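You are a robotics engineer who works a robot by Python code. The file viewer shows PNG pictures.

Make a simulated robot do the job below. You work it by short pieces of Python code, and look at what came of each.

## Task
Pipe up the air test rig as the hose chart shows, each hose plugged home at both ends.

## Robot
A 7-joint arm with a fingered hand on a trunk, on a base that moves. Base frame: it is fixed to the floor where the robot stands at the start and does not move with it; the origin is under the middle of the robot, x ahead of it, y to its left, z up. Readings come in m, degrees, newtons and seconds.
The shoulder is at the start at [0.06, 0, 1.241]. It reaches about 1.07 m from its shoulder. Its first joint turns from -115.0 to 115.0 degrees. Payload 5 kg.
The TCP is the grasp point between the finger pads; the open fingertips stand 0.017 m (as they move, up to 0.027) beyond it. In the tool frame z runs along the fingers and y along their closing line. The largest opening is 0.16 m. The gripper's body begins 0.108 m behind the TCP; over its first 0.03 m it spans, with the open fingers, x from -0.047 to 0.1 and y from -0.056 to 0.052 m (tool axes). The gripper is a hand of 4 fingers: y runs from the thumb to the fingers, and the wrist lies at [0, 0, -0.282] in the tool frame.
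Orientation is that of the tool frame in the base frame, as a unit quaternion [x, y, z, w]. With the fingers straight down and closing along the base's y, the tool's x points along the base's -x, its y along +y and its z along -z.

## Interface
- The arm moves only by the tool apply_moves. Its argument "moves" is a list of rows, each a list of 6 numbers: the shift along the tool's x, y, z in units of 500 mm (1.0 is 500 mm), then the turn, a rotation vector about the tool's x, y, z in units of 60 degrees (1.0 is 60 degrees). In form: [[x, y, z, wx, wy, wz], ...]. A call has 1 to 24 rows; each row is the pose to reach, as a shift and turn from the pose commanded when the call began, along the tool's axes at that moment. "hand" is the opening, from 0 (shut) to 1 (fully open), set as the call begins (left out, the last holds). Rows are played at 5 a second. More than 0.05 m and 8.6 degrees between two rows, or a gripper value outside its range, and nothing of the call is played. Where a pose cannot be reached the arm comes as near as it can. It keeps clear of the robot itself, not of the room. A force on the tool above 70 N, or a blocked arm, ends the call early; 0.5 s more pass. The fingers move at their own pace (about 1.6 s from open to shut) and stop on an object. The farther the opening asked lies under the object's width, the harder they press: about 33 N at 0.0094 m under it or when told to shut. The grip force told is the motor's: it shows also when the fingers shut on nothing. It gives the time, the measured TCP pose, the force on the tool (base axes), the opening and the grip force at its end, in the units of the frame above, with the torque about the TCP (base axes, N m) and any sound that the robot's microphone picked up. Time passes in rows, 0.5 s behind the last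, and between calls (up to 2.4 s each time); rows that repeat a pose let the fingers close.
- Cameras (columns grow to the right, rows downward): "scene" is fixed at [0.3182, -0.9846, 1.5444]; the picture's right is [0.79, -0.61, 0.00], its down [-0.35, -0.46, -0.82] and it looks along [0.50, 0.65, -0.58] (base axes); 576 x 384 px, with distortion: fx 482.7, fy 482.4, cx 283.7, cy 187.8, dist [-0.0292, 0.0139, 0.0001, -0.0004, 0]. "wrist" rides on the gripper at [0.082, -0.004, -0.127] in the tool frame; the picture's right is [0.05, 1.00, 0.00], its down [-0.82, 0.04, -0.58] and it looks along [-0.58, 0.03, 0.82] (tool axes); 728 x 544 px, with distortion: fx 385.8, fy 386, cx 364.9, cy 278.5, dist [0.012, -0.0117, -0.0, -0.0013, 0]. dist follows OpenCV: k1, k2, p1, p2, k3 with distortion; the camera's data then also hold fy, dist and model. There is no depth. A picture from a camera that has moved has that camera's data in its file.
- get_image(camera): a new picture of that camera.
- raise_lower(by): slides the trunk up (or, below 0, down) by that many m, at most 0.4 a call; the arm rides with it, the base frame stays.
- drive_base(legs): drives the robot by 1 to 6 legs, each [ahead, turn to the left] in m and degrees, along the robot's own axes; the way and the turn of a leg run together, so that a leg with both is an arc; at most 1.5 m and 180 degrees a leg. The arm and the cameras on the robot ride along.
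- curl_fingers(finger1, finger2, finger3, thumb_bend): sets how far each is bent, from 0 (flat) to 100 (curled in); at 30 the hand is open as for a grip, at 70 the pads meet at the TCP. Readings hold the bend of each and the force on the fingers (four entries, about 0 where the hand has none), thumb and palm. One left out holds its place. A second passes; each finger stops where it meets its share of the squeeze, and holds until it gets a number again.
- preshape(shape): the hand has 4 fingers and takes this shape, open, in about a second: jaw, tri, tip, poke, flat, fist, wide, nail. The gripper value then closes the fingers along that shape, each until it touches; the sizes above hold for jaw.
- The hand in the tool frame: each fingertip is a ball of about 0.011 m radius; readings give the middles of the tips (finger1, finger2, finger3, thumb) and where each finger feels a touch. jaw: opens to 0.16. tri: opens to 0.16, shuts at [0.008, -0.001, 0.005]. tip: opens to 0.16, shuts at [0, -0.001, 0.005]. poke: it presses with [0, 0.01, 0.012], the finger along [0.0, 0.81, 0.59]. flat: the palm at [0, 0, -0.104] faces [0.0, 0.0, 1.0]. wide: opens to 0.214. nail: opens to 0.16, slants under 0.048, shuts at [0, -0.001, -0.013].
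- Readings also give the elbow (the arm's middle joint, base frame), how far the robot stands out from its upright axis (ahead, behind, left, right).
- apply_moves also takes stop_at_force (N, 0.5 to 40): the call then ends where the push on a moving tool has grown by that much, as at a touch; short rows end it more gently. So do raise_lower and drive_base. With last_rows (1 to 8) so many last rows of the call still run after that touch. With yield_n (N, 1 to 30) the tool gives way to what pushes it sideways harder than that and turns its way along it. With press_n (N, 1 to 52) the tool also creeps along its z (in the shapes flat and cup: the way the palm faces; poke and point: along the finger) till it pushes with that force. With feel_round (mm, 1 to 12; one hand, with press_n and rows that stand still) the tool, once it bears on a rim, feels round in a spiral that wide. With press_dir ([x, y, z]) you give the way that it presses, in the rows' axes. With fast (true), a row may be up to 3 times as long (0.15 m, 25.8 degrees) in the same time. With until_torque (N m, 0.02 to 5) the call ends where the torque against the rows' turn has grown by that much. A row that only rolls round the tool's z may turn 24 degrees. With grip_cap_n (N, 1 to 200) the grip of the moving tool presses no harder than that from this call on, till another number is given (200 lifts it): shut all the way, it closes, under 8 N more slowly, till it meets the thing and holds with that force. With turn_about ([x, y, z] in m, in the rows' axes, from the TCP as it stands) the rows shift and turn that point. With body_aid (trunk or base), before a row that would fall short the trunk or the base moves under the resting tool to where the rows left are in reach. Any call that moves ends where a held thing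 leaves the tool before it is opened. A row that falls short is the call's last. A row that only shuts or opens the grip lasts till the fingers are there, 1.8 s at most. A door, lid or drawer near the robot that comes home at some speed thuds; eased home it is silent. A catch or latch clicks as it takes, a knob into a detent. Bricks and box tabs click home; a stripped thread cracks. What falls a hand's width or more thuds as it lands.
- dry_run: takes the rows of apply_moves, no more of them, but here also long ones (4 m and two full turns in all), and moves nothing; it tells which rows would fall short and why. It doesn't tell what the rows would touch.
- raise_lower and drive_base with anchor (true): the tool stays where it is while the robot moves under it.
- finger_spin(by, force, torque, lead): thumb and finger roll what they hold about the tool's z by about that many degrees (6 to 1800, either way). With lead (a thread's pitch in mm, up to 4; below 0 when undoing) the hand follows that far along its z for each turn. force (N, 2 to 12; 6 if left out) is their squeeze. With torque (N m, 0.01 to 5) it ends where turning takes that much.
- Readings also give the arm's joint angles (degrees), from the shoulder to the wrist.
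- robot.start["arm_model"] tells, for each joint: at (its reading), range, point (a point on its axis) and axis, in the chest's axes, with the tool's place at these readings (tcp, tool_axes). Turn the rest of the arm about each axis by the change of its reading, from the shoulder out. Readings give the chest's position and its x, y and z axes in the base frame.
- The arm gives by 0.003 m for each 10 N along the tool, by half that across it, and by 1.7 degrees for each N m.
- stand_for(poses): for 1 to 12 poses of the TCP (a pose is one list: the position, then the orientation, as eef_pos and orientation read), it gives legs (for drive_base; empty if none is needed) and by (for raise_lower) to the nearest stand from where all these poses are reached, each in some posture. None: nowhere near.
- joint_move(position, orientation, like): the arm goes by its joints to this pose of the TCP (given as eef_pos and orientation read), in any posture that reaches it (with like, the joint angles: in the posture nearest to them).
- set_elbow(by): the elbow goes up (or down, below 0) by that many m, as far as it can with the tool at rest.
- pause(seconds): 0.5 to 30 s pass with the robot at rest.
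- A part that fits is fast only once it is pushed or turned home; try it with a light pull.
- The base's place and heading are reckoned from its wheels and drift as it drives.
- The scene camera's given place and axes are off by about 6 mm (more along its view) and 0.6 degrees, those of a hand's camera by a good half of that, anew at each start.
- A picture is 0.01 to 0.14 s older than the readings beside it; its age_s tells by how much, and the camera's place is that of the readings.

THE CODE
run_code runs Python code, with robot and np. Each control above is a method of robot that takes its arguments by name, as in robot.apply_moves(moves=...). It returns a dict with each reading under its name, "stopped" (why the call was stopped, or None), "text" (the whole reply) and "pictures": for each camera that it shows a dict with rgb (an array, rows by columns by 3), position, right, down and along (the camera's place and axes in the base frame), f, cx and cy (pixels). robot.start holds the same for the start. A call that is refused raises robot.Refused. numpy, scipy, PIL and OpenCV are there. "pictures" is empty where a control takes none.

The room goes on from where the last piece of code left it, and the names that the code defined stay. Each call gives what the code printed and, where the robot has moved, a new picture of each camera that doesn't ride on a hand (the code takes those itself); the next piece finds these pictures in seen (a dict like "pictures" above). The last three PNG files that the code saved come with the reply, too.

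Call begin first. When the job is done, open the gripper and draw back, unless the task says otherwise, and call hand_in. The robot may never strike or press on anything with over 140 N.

Request:
begin()

```text
The code runs in /workdir/runs/start0.
time: 0.0
eef_pos: [0.3954, -0.4658, 1.1921]
orientation: [0.0, 1.0, 0.0, 0.0]
force: [0.1, 0.0, -0.8]
ft_torque: [0.02, 0.02, -0.02]
grip_width: 0.1599
finger_force: 0.0
shape: jaw
bend: [30.0, 30.0, 30.0, 30.0]
finger forces: [0.0, 0.0, 0.1, 0.0, 0.1, 0.1]
fingertips: [[0.0305, 0.0902, 0.0067], [-0.0002, 0.0895, 0.0066], [-0.0302, 0.0901, 0.0073], [-0.0008, -0.0921, 0.0038]]
joint angles: [66.3, 24.8, 16.2, 87.0, -30.7, 82.0, -162.5]
elbow: [0.1489, -0.178, 1.5769]
trunk travel left (down, up): [-0.85, 0.14]
robot x, y, heading: [-0.0003, -0.0, 0.1]
stands out: [0.458, 0.302, 0.345, 0.575]
chest position: [0.0001, 0.0002, 1.2407]
chest axes: [[1.0, 0.0, 0.0], [0.0, 1.0, 0.0001], [0.0, -0.0001, 1.0]]
at 0 s; pictures: scene
```

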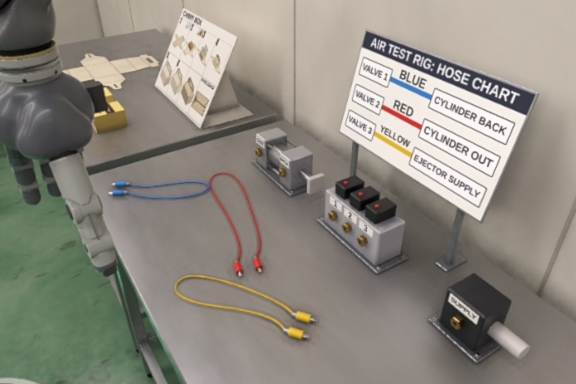

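```python
import numpy as np, cv2
from PIL import Image
print(robot.start.keys())
print({k:v for k,v in robot.start.items() if k not in('pictures',)})
p=robot.get_image(camera='scene')
print(p.keys())
pic=p['pictures']['scene']
print({k:v for k,v in pic.items() if k!='rgb'})
Image.fromarray(pic['rgb']).resize((1728,1152),Image.LANCZOS).save('scene.png')
p=robot.get_image(camera='wrist')
pic=p['pictures']['wrist']
print({k:v for k,v in pic.items() if k!='rgb'})
Image.fromarray(pic['rgb']).save('wrist.png')
```

```text
dict_keys(['stopped', 'text', 'time', 'eef_pos', 'orientation', 'force', 'ft_torque', 'grip_width', 'finger_force', 'shape', 'bend', 'finger forces', 'fingertips', 'joint angles', 'elbow', 'trunk travel left (down, up)', 'robot x, y, heading', 'stands out', 'chest position', 'chest axes', 'pictures', 'arm_model'])
{'stopped': None, 'text': 'time: 0.0\neef_pos: [0.3954, -0.4658, 1.1921]\norientation: [0.0, 1.0, 0.0, 0.0]\nforce: [0.1, 0.0, -0.8]\nft_torque: [0.02, 0.02, -0.02]\ngrip_width: 0.1599\nfinger_force: 0.0\nshape: jaw\nbend: [30.0, 30.0, 30.0, 30.0]\nfinger forces: [0.0, 0.0, 0.1, 0.0, 0.1, 0.1]\nfingertips: [[0.0305, 0.0902, 0.0067], [-0.0002, 0.0895, 0.0066], [-0.0302, 0.0901, 0.0073], [-0.0008, -0.0921, 0.0038]]\njoint angles: [66.3, 24.8, 16.2, 87.0, -30.7, 82.0, -162.5]\nelbow: [0.1489, -0.178, 1.5769]\ntrunk travel left (down, up): [-0.85, 0.14]\nrobot x, y, heading: [-0.0003, -0.0, 0.1]\nstands out: [0.458, 0.302, 0.345, 0.575]\nchest position: [0.0001, 0.0002, 1.2407]\nchest axes: [[1.0, 0.0, 0.0], [0.0, 1.0, 0.0001], [0.0, -0.0001, 1.0]]', 'time': 0.0, 'eef_pos': [0.3954, -0.4658, 1.1921], 'orientation': [0.0, 1.0, 0.0, 0.0], 'force': [0.1, 0.0, -0.8], 'ft_torque': [0.02, 0.02, -0.02], 'grip_width': 0.1599, 'finger_force': 0.0, 'shape': 'jaw',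 'bend': [30.0, 30.0, 30.0, 30.0], 'finger forces': [0.0, 0.0, 0.1, 0.0, 0.1, 0.1], 'fingertips': [[0.0305, 0.0902, 0.0067], [-0.0002, 0.0895, 0.0066], [-0.0302, 0.0901, 0.0073], [-0.0008, -0.0921, 0.0038]], 'joint angles': [66.3, 24.8, 16.2, 87.0, -30.7, 82.0, -162.5], 'elbow': [0.1489, -0.178, 1.5769], 'trunk travel left (down, up)': [-0.85, 0.14], 'robot x, y, heading': [-0.0003, -0.0, 0.1], 'stands out': [0.458, 0.302, 0.345, 0.575], 'chest position': [0.0001, 0.0002, 1.2407], 'chest axes': [[1.0, 0.0, 0.0], [0.0, 1.0, 0.0001], [0.0, -0.0001, 1.0]], 'arm_model': {'at': [66.29, 24.82, 16.17, 86.97, -30.68, 82.0, -162.49], 'range': [[-112.0, 112.0], [-18.0, 155.0], [-147.0, 147.0], [2.0, 147.0], [-164.0, 164.0], [-164.0, 164.0], [-172.0, 172.0]], 'point': [[0.06, 0.0001, -0.0999], [0.06, 0.0001, 0.0001], [0.0795, -0.0445, 0.1054], [0.1492, -0.1757, 0.3353], [0.2318, -0.2782, 0.3274], [0.3958, -0.4668, 0.2326], [0.3958, -0.4668, 0.1626]], 'axis': [[0.0, -0.0001, -1.0], [0.9156, 0.4021, 0.0], [0.1687, -0.3842, 0.9077], [0.7778, 0.6176, 0.1169], [0.6136, -0.7056, -0.3545], [0.8258, 0.2605, -0.5002], [0.0, -0.0002, -1.0]], 'slides': [False, False, False, False, False, False, False], 'tcp': [0.3958, -0.4668, -0.0491], 'tool_axes': [[-1.0, 0.0, 0.0], [0.0, 1.0, -0.0002], [0.0, -0.0002, -1.0]]}}
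dict_keys(['stopped', 'text', 'taken', 'pictures'])
{'position': array([ 0.3182, -0.9846,  1.5444]), 'right': array([ 0.7934, -0.6087,  0.    ]), 'down': array([-0.3514, -0.4581, -0.8165]), 'along': array([ 0.497 ,  0.6478, -0.5774]), 'f': 482.7, 'cx': 283.7, 'cy': 187.8, 'fy': 482.4, 'dist': array([-0.0292,  0.0139,  0.0001, -0.0004,  0.    ]), 'model': 'radial', 'age_s': 0.044}
{'position': array([ 0.3135, -0.4708,  1.3198]), 'right': array([-0.053 ,  0.9986, -0.0013]), 'down': array([0.8151, 0.044 , 0.5776]), 'along': array([ 0.5768,  0.0296, -0.8163]), 'f': 385.8, 'cx': 364.9, 'cy': 278.5, 'fy': 386.0, 'dist': array([ 0.012 , -0.0117, -0.    , -0.0013,  0.    ]), 'model': 'radial', 'age_s': 0.043}
at 0 s; pictures: scene.png, wrist.png
```

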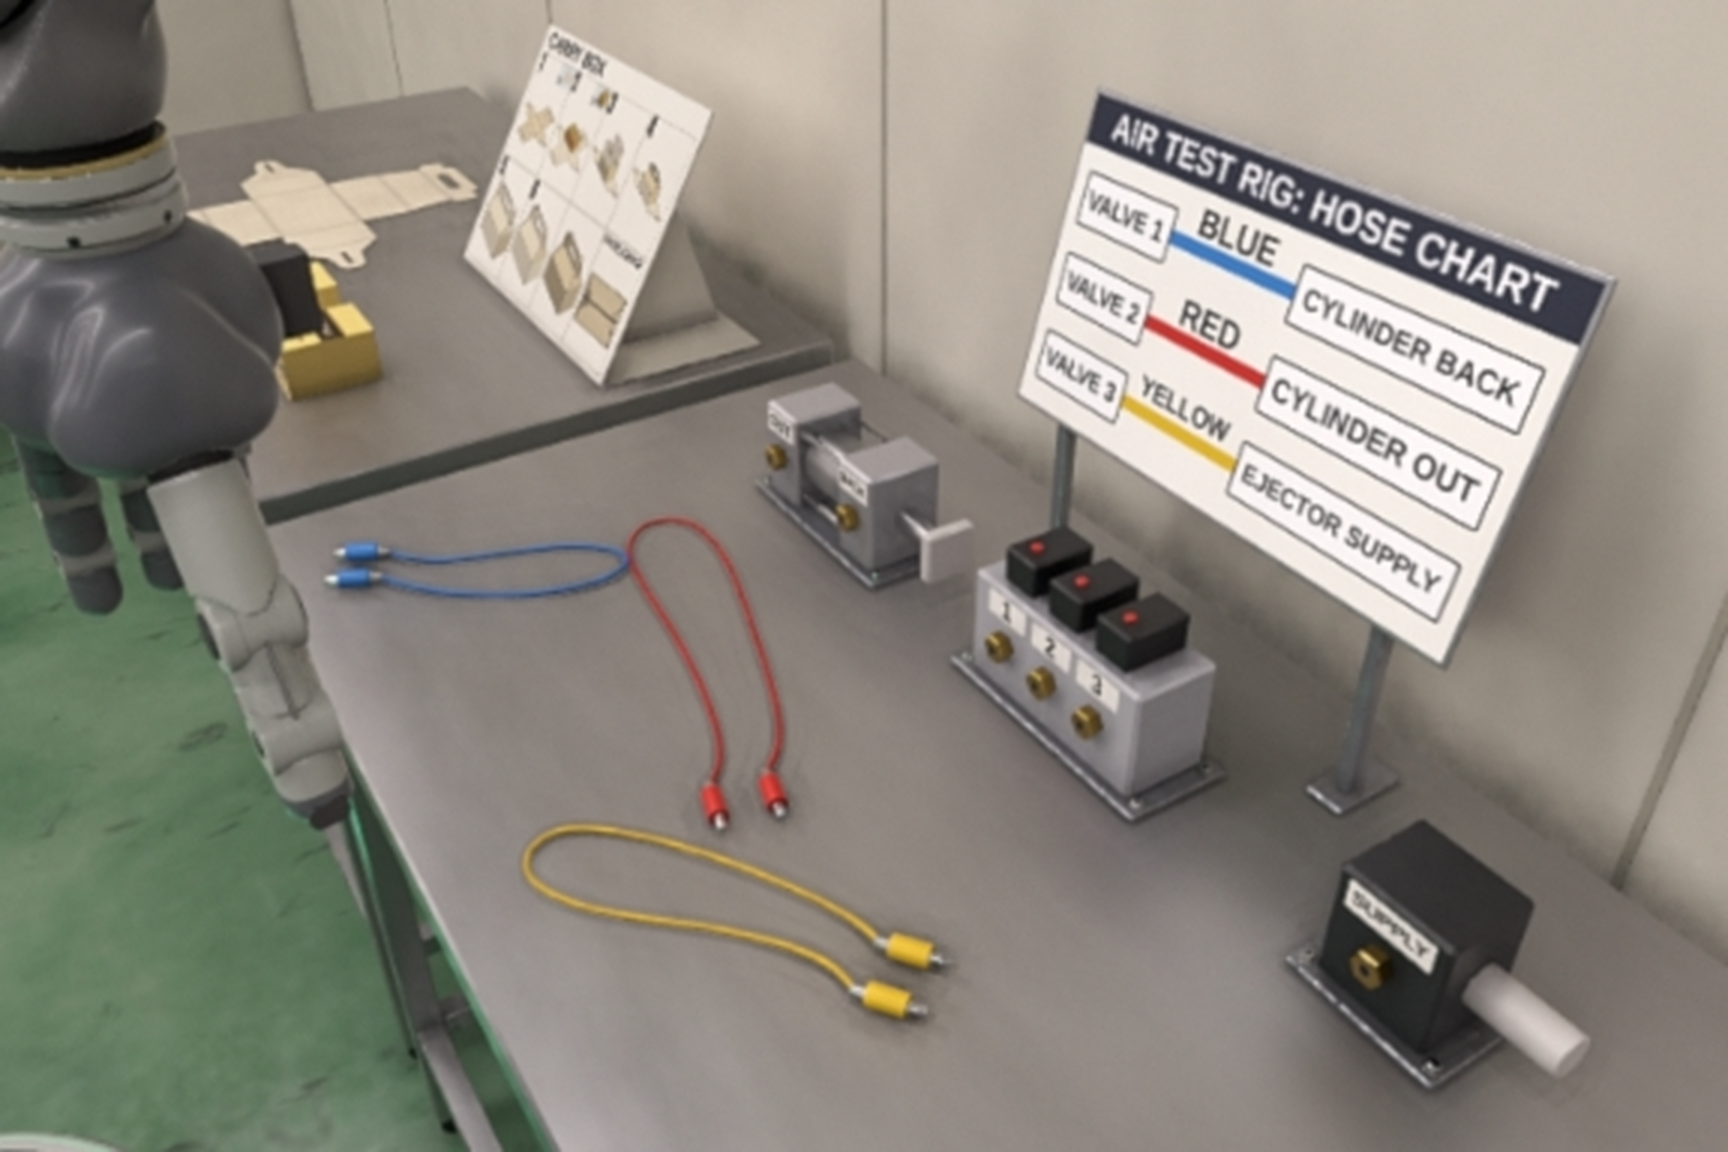

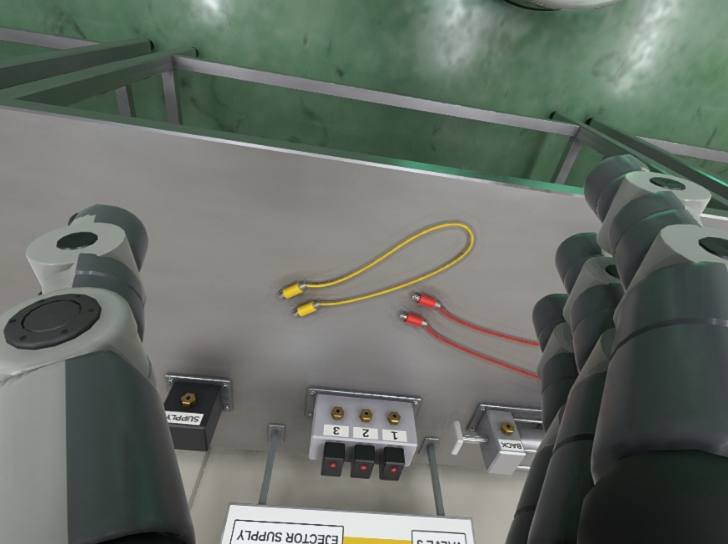

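```python
from scipy.spatial.transform import Rotation as R
def cam(name):
    return robot.get_image(camera=name)['pictures'][name]
def K(p): return np.array([[p['f'],0,p['cx']],[0,p.get('fy',p['f']),p['cy']],[0,0,1.]])
def ray(p,u,v):
    n=cv2.undistortPoints(np.array([[[u,v]]],float),K(p),np.array(p['dist'],float))[0,0]
    d=n[0]*p['right']+n[1]*p['down']+p['along']
    return np.array(p['position']),d/np.linalg.norm(d)
def tri(*obs):
    A=np.zeros((3,3));b=np.zeros(3);rs=[]
    for p,u,v in obs:
        o,d=ray(p,u,v);M=np.eye(3)-np.outer(d,d);A+=M;b+=M@o;rs.append((o,d))
    x=np.linalg.solve(A,b)
    return x,[round(float(np.linalg.norm(np.cross(x-o,d))),4) for o,d in rs]
def onz(p,u,v,z):
    o,d=ray(p,u,v);return o+d*(z-o[2])/d[2]
def proj(p,X):
    X=np.atleast_2d(X)-p['position'];c=np.stack([X@p['right'],X@p['down'],X@p['along']],1)
    return cv2.projectPoints(c,np.zeros(3),np.zeros(3),K(p),np.array(p['dist'],float))[0][:,0]
def crop(p,u0,v0,u1,v1,s,name,marks=(),grid=0):
    im=cv2.resize(p['rgb'][v0:v1,u0:u1],None,fx=s,fy=s,interpolation=cv2.INTER_CUBIC).copy()
    for (u,v) in marks:
        cv2.drawMarker(im,(int((u-u0+.5)*s),int((v-v0+.5)*s)),(0,255,0),cv2.MARKER_CROSS,12,1)
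    if grid:
        for u in range((u0//grid+1)*grid,u1,grid):
            x=int((u-u0+.5)*s);cv2.line(im,(x,0),(x,10),(255,255,0),1);cv2.putText(im,str(u),(x-12,22),0,0.4,(255,255,0),1)
        for v in range((v0//grid+1)*grid,v1,grid):
            y=int((v-v0+.5)*s);cv2.line(im,(0,y),(10,y),(255,255,0),1);cv2.putText(im,str(v),(12,y+4),0,0.4,(255,255,0),1)
    Image.fromarray(im).save(name)
np.set_printoptions(precision=4,suppress=True)
S0=cam('scene');W0=cam('wrist')
s=lambda u,v:(S0,(u+.5)/3-.5,(v+.5)/3-.5)
for n,a,b in [('v1',(997,647),(393,418)),('v2',(1040,684),(366,416)),('v3',(1085,722),(337,413)),('sup',(1368,968),(188,399)),('back',(846,517),(507,428)),
 ('y1',(910,951),(305,309)),('y2',(886,999),(291,291)),('r1',(714,802),(427,301)),('r2',(772,791),(413,319))]:
    print(n,tri(s(*a),(W0,*b)))
```

```text
v1 (array([ 0.9069, -0.3923,  0.8948]), [0.008, 0.008])
v2 (array([ 0.9041, -0.4408,  0.894 ]), [0.0084, 0.0084])
v3 (array([ 0.8973, -0.4918,  0.896 ]), [0.0071, 0.0071])
sup (array([ 0.8685, -0.7417,  0.9012]), [0.0046, 0.0046])
back (array([ 0.9292, -0.1807,  0.8905]), [0.0097, 0.0097])
y1 (array([ 0.7017, -0.5457,  0.8519]), [0.0049, 0.0049])
y2 (array([ 0.6675, -0.5653,  0.8524]), [0.0045, 0.0045])
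r1 (array([ 0.6841, -0.3551,  0.8398]), [0.0058, 0.0058])
r2 (array([ 0.72  , -0.3732,  0.843 ]), [0.0057, 0.0057])
at 0 s; pictures: none, as the robot has not moved
```

```python
zt=0.838
for uv in [(0,103),(200,131),(400,164),(580,190)]: print('edge',onz(W0,*uv,zt))
for uv in [(300,650),(400,870),(550,1150),(270,525),(840,362)]: print('edge s',onz(*s(*uv),zt))
for n,a,b in [('b1',(385,553),(335,552)),('b2',(380,577),(328,580)),('r1',(712,780),(722,826)),('r2',(767,770),(781,814)),('y1',(878,941),(945,963)),('y2',(853,990),(925,1012))]:
    A=onz(*s(*a),zt+.008);B=onz(*s(*b),zt+.008);d=B-A
    print(n,A,B,np.linalg.norm(d),np.degrees(np.arctan2(d[1],d[0])))
def plen(pts):
    P=np.array([onz(*s(*a),zt+.003) for a in pts]);return np.linalg.norm(np.diff(P,axis=0),axis=1).sum()
print('blue',plen([(385,553),(450,559),(520,552),(580,546),(620,552),(626,568),(590,586),(520,596),(450,592),(380,577)]))
print('red',plen([(712,780),(718,730),(690,660),(650,600),(630,555),(645,525),(680,521),(715,545),(750,610),(775,690),(780,740),(767,770)]))
print('yel',plen([(878,941),(820,902),(740,866),(650,837),(580,827),(540,838),(526,865),(550,895),(620,914),(720,929),(800,949),(853,990)]))
print('out',onz(*s(775,457),0.893), 'back',onz(*s(846,517),0.893))
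def Rt(yaw,tilt):
    # yaw: heading of the plug (deg), tilt: fingers lean toward heading
    return R.from_euler('z',yaw,degrees=True)*R.from_euler('y',-tilt,degrees=True)*R.from_quat([0,1,0,0])
print(Rt(0,30).as_matrix())
poses=[[0.88,-0.44,0.895,*Rt(-7,35).as_quat()],[0.85,-0.74,0.895,*Rt(-7,35).as_quat()],[0.92,-0.07,0.895,*Rt(-7,35).as_quat()]]
print(robot.stand_for(poses=[list(map(float,p)) for p in poses])['text'])
```

```text
edge [ 0.4283 -0.8876  0.838 ]
edge [ 0.448  -0.6624  0.838 ]
edge [ 0.4747 -0.4184  0.838 ]
edge [ 0.4965 -0.1785  0.838 ]
edge s [ 0.513  -0.0213  0.838 ]
edge s [ 0.482  -0.2867  0.838 ]
edge s [ 0.464  -0.5271  0.838 ]
edge s [0.5555 0.1684 0.838 ]
edge s [1.1411 0.109  0.838 ]
b1 [0.6157 0.053  0.846 ] [0.5825 0.0804 0.846 ] 0.04306055345396368 140.50560544472876
b2 [0.5985 0.0224 0.846 ] [0.5626 0.0446 0.846 ] 0.0422336972272322 148.2733479575341
r1 [ 0.6856 -0.3468  0.846 ] [ 0.6669 -0.3878  0.846 ] 0.045035750612471094 -114.526247265602
r2 [ 0.7215 -0.3617  0.846 ] [ 0.7045 -0.4026  0.846 ] 0.04421854773702415 -112.49095836172727
y1 [ 0.689  -0.5273  0.846 ] [ 0.7106 -0.5651  0.846 ] 0.043510896710198775 -60.31609473376434
y2 [ 0.6545 -0.5472  0.846 ] [ 0.6782 -0.5852  0.846 ] 0.0447857927689322 -58.11689005403254
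blue 0.4485522814515551
red 0.7090608441711033
yel 0.5198288812653832
out [ 0.9243 -0.0844  0.893 ] back [ 0.9158 -0.1975  0.893 ]
[[-0.866  0.     0.5  ]
 [ 0.     1.     0.   ]
 [-0.5    0.    -0.866]]
legs: [[0.0, -63.4], [0.3354, 0.0], [0.0, 63.4]]
by: 0.0
at 0 s; pictures: scene
```

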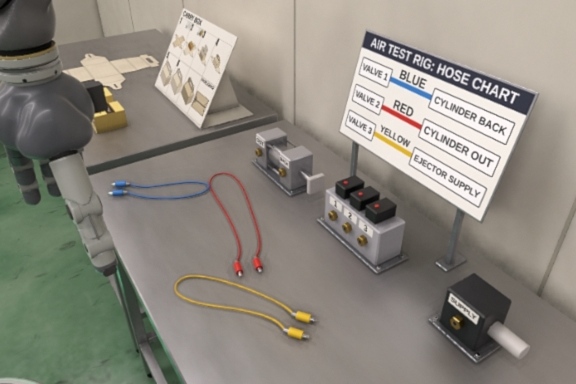

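```python
st={'r':robot.start}
def rd(r,show=True):
    st['r']=r
    if show:
        ex=[l for l in r['text'].split('\n') if not l.startswith(('time','eef_pos','orientation','force:','ft_torque','grip_width','finger_force','shape','bend','finger forces','fingertips','joint angles','elbow','trunk','robot x','stands','chest'))]
        print('t',r['time'],'p',r['eef_pos'],'F',r['force'],'T',r['ft_torque'],'w',r['grip_width'],'ff',r['finger_force'],'stop',r['stopped'],ex)
    return r
def pose():
    r=st['r'];return np.array(r['eef_pos']),R.from_quat(r['orientation'])
def rows_to(P,Q,step=0.04,astep=7.5,frm=None):
    p,q=frm or pose()
    d=q.inv().apply(np.array(P)-p);w=(q.inv()*Q).as_rotvec(degrees=True)
    n=max(1,int(np.ceil(max(np.linalg.norm(d)/step,np.linalg.norm(w)/astep))))
    return [list(map(float,np.r_[d/0.5,w/60]*(i/n))) for i in range(1,n+1)]
def goto(P,Q=None,step=0.04,astep=7.5,show=True,**kw):
    if Q is None:Q=pose()[1]
    for it in range(8):
        rows=rows_to(P,Q,step,astep)
        last=len(rows)<=24
        r=rd(robot.apply_moves(moves=rows[:24],**kw),show and last)
        if r['stopped'] or last:
            if r['stopped'] and not(show and last):print('STOP',r['stopped'])
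            return r
def dry(P,Q,frm=None):
    rows=rows_to(P,Q,0.15,25,frm)
    print(robot.dry_run(moves=rows)['text'])
def J():print('J',st['r']['joint angles'],'elbow',st['r']['elbow'],'base',st['r']['robot x, y, heading'],'chest',st['r']['chest position'],'out',st['r']['stands out'])
views=[]
def look(name=None):
    p=cam('wrist');p['tcp']=pose();views.append(p)
    if name:Image.fromarray(p['rgb']).save(name)
    return p
dry([0.45,-0.1,1.2],Rt(0,0))
goto([0.45,-0.1,1.2],Rt(0,0));J()
W1=look('w1.png')
```

```text
every row is in reach
fingertips at the last pose, as now bent (base frame): [[0.42, -0.011, 1.193], [0.45, -0.011, 1.193], [0.48, -0.011, 1.193], [0.45, -0.193, 1.196]]
t 2.5 p [0.4487, -0.1018, 1.2018] F [-0.4, 0.0, 0.5] T [0.01, -0.01, 0.01] w 0.1599 ff 0.0 stop None ["joints allow a turn about the tool's z of: [290.0, -40.0]"]
J [44.2, -0.8, 29.5, 117.9, -20.5, 74.0, -125.3] elbow [0.0957, -0.0065, 1.6283] base [-0.0003, -0.0, 0.1] chest [0.0001, 0.0002, 1.2407] out [0.515, 0.302, 0.345, 0.345]
at 2 s; pictures: scene, w1.png
```

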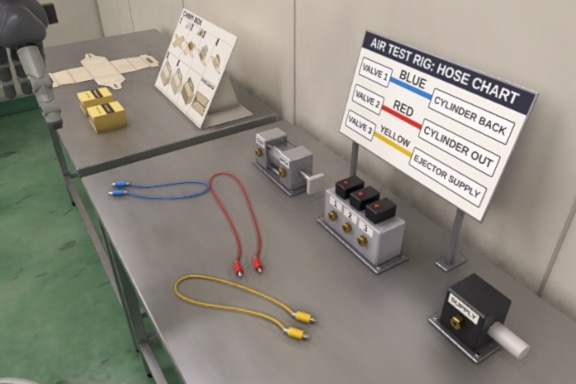

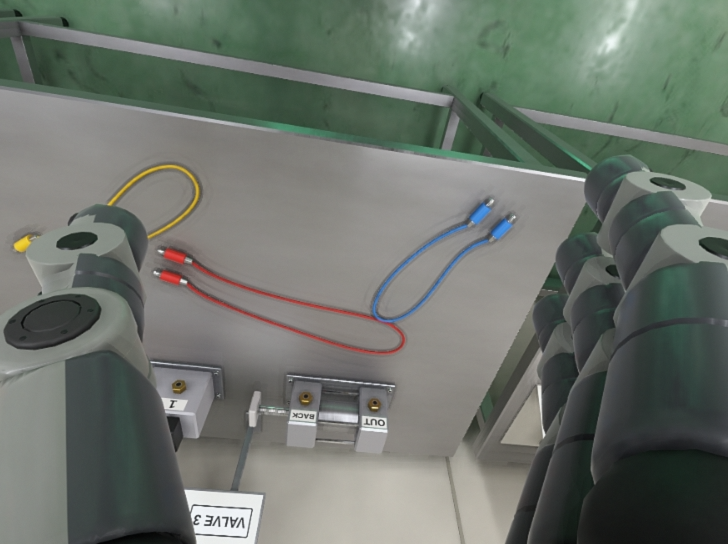

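```python
W1['tcp']=pose()
goto([0.45,-0.25,1.2],Rt(0,-30));J()
W2=look('w2.png')
crop(W1,340,180,540,370,5,'c1.png',grid=20)
```

```text
t 4.0 p [0.4497, -0.2504, 1.1979] F [-0.4, -0.7, -0.9] T [-0.01, -0.01, 0.05] w 0.1599 ff 0.0 stop None ["joints allow a turn about the tool's z of: [360.0, -30.0]"]
J [42.5, 28.9, 23.7, 87.1, -59.6, 117.4, -144.6] elbow [0.2315, -0.1364, 1.5652] base [-0.0003, -0.0, 0.1] chest [-0.0008, 0.0004, 1.241] out [0.659, 0.302, 0.345, 0.358]
at 4 s; pictures: scene, w2.png, c1.png
```

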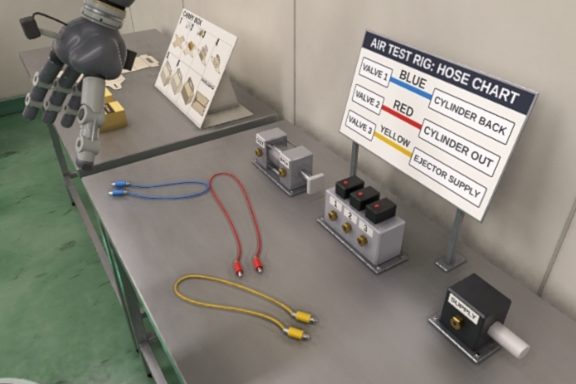

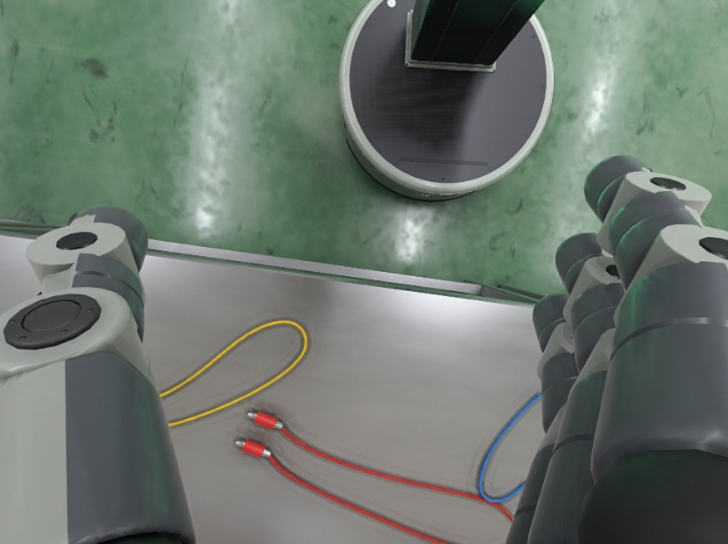

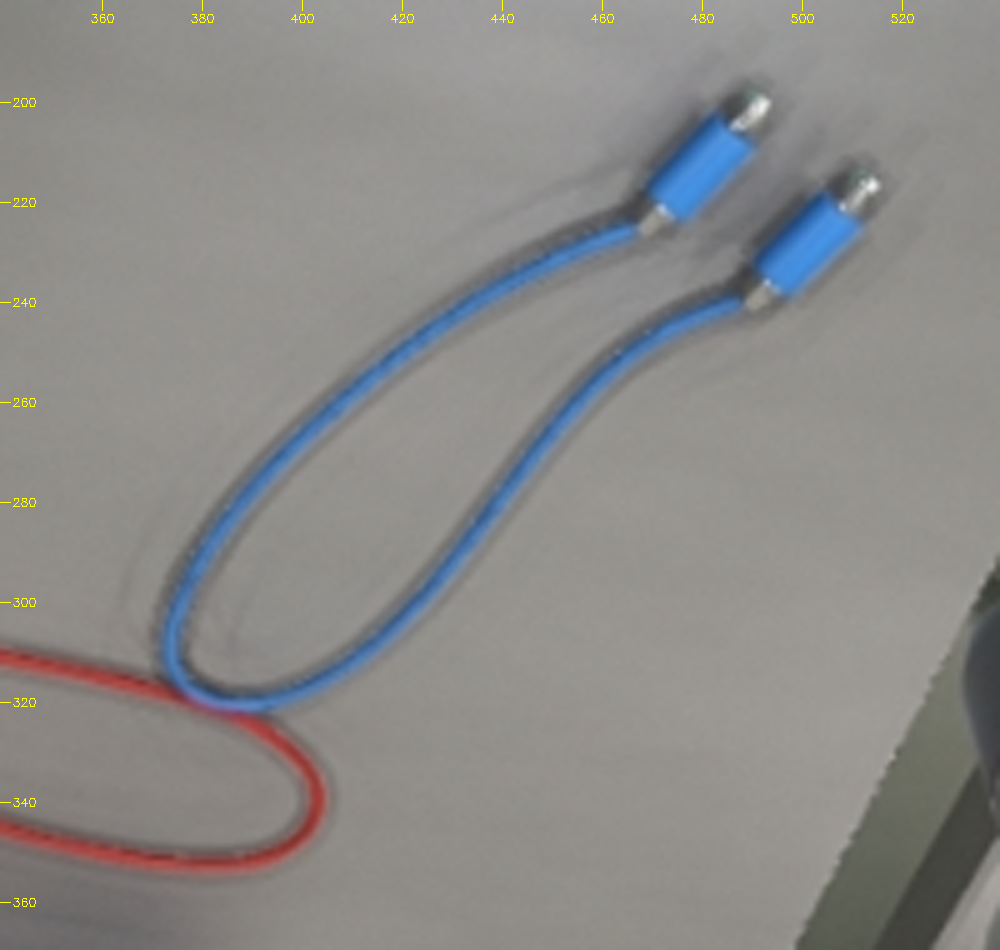

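```python
print([onz(W2,u,v,0.838) for u,v in [(150,250),(530,308)]])
goto([0.43,-0.05,1.2],Rt(0,0));J()
tx,ty=0.13,-0.30
a=np.degrees(np.arctan2(ty,tx));d=np.hypot(tx,ty)
rd(robot.drive_base(legs=[[0,float(a)],[float(d),0],[0,float(-5.6-a)]]));J()
W3=look('w3.png')
```

```text
[array([ 0.4639, -0.5167,  0.838 ]), array([ 0.5211, -0.012 ,  0.838 ])]
t 5.7 p [0.4351, -0.0484, 1.1992] F [-0.5, 0.1, 0.0] T [0.05, 0.0, -0.02] w 0.1599 ff 0.0 stop None ["joints allow a turn about the tool's z of: [310.0, -50.0]"]
J [42.0, -5.2, 33.1, 122.2, -17.4, 73.1, -120.5] elbow [0.0716, 0.0178, 1.6259] base [-0.0003, -0.0, 0.1] chest [-0.0007, -0.0001, 1.241] out [0.497, 0.302, 0.345, 0.345]
t 13.6 p [0.565, -0.3569, 1.1999] F [0.8, 0.8, -0.8] T [0.01, 0.03, -0.03] w 0.1599 ff 0.0 stop None []
J [41.9, -4.9, 32.9, 122.0, -17.4, 73.3, -121.2] elbow [0.2075, -0.2753, 1.6277] base [0.1315, -0.2923, -2.7] chest [0.1323, -0.2877, 1.2411] out [0.499, 0.302, 0.345, 0.345]
at 14 s; pictures: scene, w3.png
```

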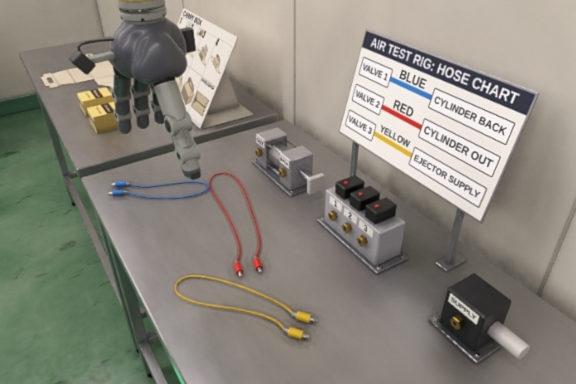

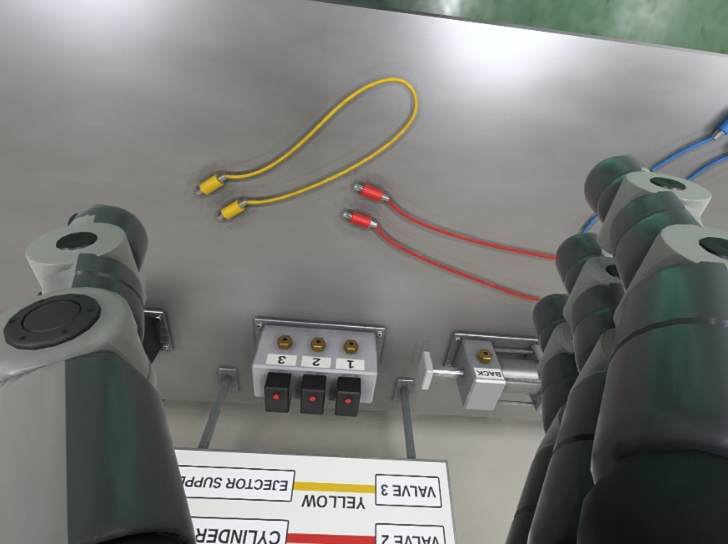

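```python
r=rd(robot.preshape(shape='tip'));print(r['fingertips'],r['bend'])
views.clear()
goto([0.78,-0.44,0.99],Rt(-6,25));J()
rd(robot.pause(seconds=0.6))
A1=look('a1.png')
```

```text
t 14.5 p [0.5648, -0.3572, 1.1999] F [-0.5, -0.1, 0.1] T [0.03, 0.01, 0.02] w 0.1599 ff 0.0 stop None []
[[0.0301, 0.1211, -0.0124], [0.0, 0.0901, 0.0056], [-0.0297, 0.1213, -0.0113], [-0.0005, -0.093, 0.0038]] [4.0, 30.0, 4.0, 24.0]
t 16.8 p [0.7791, -0.4391, 0.9878] F [0.2, 0.4, -0.4] T [0.02, 0.02, 0.0] w 0.1599 ff 0.1 stop None ["joints allow a turn about the tool's z of: [350.0, -120.0]"]
J [27.2, 32.7, 16.5, 114.8, -27.1, 11.4, -81.9] elbow [0.4085, -0.4019, 1.5469] base [0.1315, -0.2923, -2.7] chest [0.1326, -0.2877, 1.2411] out [0.696, 0.302, 0.345, 0.345]
t 17.4 p [0.7788, -0.4389, 0.9883] F [-0.3, 0.6, 1.3] T [0.01, 0.0, 0.05] w 0.1599 ff 0.0 stop None ['mean force: [-0.24, -0.1, 0.06]']
at 17 s; pictures: scene, a1.png
```

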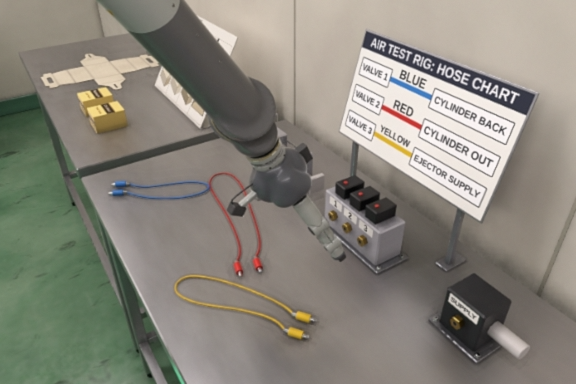

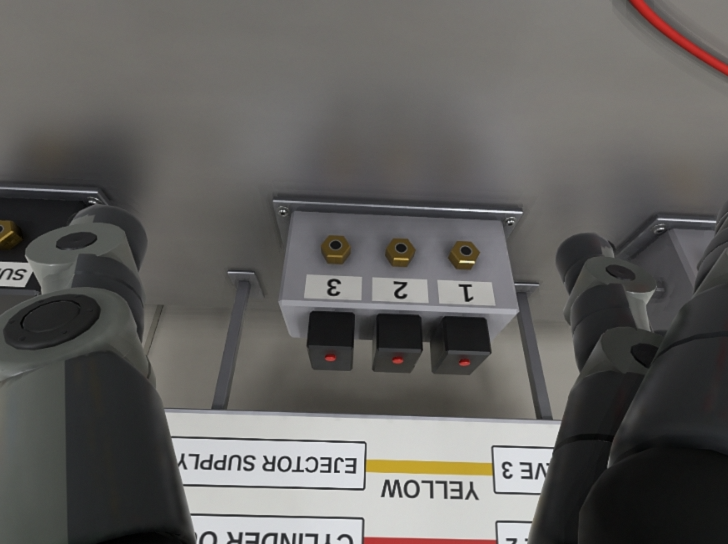

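```python
def settle(s=0.5):
    return rd(robot.pause(seconds=s),False)
plan=[([0.82,-0.44,0.93],-6,30),([0.80,-0.50,0.97],20,15),([0.80,-0.38,0.97],-32,15),([0.83,-0.44,1.02],-6,-5),([0.76,-0.44,0.93],-6,40)]
ims=[]
for P,y,t in plan:
    goto(P,Rt(y,t));settle();p=look();ims.append(p['rgb'])
J()
ims=[v['rgb'] for v in views]
Image.fromarray(np.vstack([np.hstack(ims[0:2]),np.hstack(ims[2:4]),np.hstack(ims[4:6])])).save('m.png')
```

```text
t 18.3 p [0.8222, -0.4361, 0.9304] F [-0.3, 0.4, -0.4] T [0.04, 0.02, 0.02] w 0.1599 ff 0.0 stop None ["joints allow a turn about the tool's z of: [360.0, -230.0]"]
t 20.1 p [0.7995, -0.5026, 0.9717] F [-0.1, -0.4, -0.8] T [0.03, 0.02, 0.0] w 0.1599 ff 0.1 stop None ["joints allow a turn about the tool's z of: [360.0, -60.0]"]
t 22.5 p [0.8011, -0.383, 0.9683] F [0.1, 0.0, -0.4] T [0.02, 0.01, 0.0] w 0.1599 ff 0.1 stop None ["joints allow a turn about the tool's z of: [310.0, -140.0]"]
t 24.4 p [0.8277, -0.4362, 1.0205] F [0.4, 1.4, -0.2] T [0.0, 0.03, -0.03] w 0.1599 ff 0.0 stop None ["joints allow a turn about the tool's z of: [360.0, -70.0]"]
t 26.5 p [0.7592, -0.4404, 0.9318] F [0.9, 0.5, -0.1] T [-0.01, -0.01, 0.0] w 0.1599 ff 0.0 stop None ["joints allow a turn about the tool's z of: [360.0, -210.0]"]
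J [12.7, 38.8, -3.1, 127.0, -12.1, -30.7, -72.1] elbow [0.4557, -0.3652, 1.5179] base [0.1315, -0.2923, -2.7] chest [0.1322, -0.2875, 1.2409] out [0.672, 0.302, 0.345, 0.345]
at 27 s; pictures: scene, m.png
```

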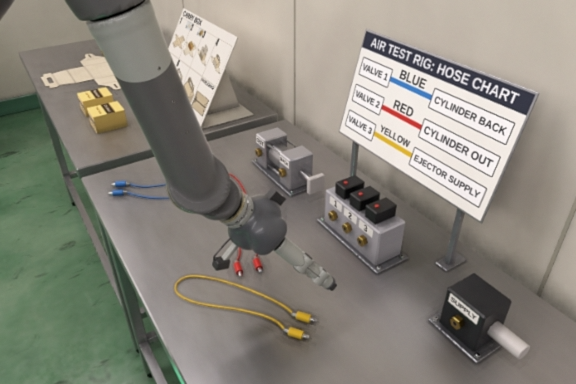

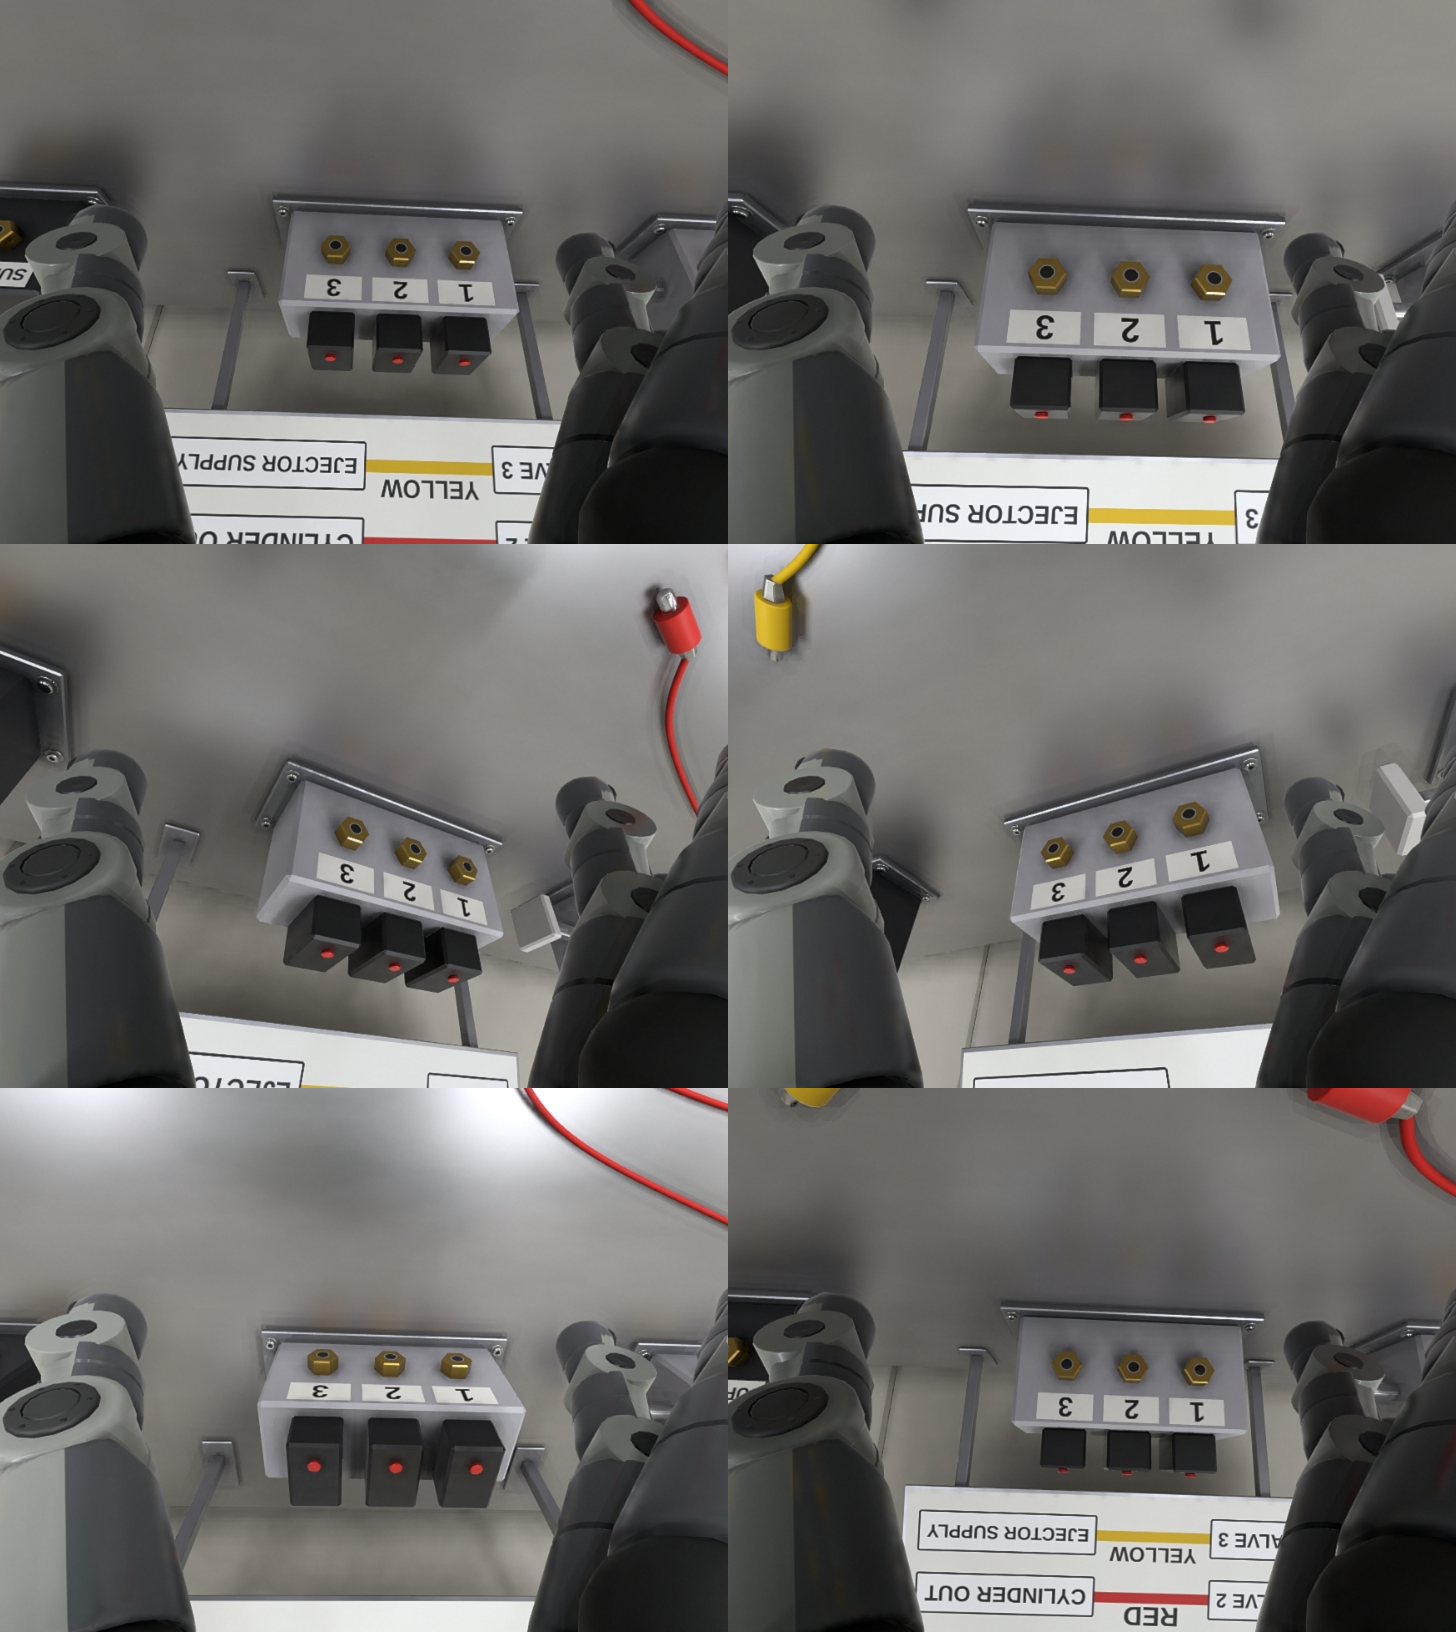

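```python
goto([0.78,-0.40,1.02],Rt(-6,20),show=False)
plan=[([0.83,-0.14,0.94],-6,28),([0.83,-0.19,0.98],15,12),([0.82,-0.08,0.98],-25,15)]
for P,y,t in plan:
    goto(np.array(P)+[0,0,0.04],Rt(y,t),show=False);goto(P,Rt(y,t));settle();p=look()
goto([0.76,-0.40,1.02],Rt(-6,20),show=False)
plan=[([0.79,-0.73,0.94],-6,28),([0.78,-0.67,0.98],-35,15),([0.77,-0.76,0.98],10,20)]
for P,y,t in plan:
    goto(np.array(P)+[0,0,0.04],Rt(y,t),show=False);goto(P,Rt(y,t));settle();p=look()
J()
ims=[v['rgb'] for v in views[6:]]
Image.fromarray(np.vstack([np.hstack(ims[0:2]),np.hstack(ims[2:4]),np.hstack(ims[4:6])])).save('m.png')
```

```text
t 30.7 p [0.8307, -0.141, 0.9415] F [-1.0, -0.3, 0.9] T [0.02, -0.04, 0.03] w 0.1599 ff 0.0 stop None ["joints allow a turn about the tool's z of: [310.0, -170.0]"]
t 33.1 p [0.8307, -0.1889, 0.9824] F [-0.7, 1.0, -0.1] T [-0.02, 0.0, -0.01] w 0.1599 ff 0.1 stop None ["joints allow a turn about the tool's z of: [340.0, -100.0]"]
t 36.1 p [0.82, -0.0796, 0.9795] F [0.6, -0.3, 0.3] T [0.02, -0.01, -0.01] w 0.1599 ff 0.1 stop None ["joints allow a turn about the tool's z of: [280.0, -150.0]"]
t 42.0 p [0.7914, -0.7281, 0.9379] F [0.2, 0.5, 0.1] T [0.02, 0.01, 0.0] w 0.1599 ff 0.1 stop None ["joints allow a turn about the tool's z of: [360.0, -70.0]"]
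t 44.7 p [0.777, -0.6703, 0.9824] F [-0.1, -0.8, 0.3] T [0.01, 0.01, -0.01] w 0.1599 ff 0.0 stop None ["joints allow a turn about the tool's z of: [330.0, -100.0]"]
t 47.7 p [0.7702, -0.7584, 0.9797] F [0.1, 0.5, 0.3] T [-0.04, 0.01, -0.02] w 0.1599 ff 0.0 stop None ["joints allow a turn about the tool's z of: [360.0, -30.0]"]
J [60.9, 59.4, 33.8, 69.8, -30.7, 52.6, -150.8] elbow [0.369, -0.5941, 1.4129] base [0.1315, -0.2923, -2.7] chest [0.1322, -0.2869, 1.2414] out [0.701, 0.302, 0.345, 0.547]
at 48 s; pictures: scene, m.png
```

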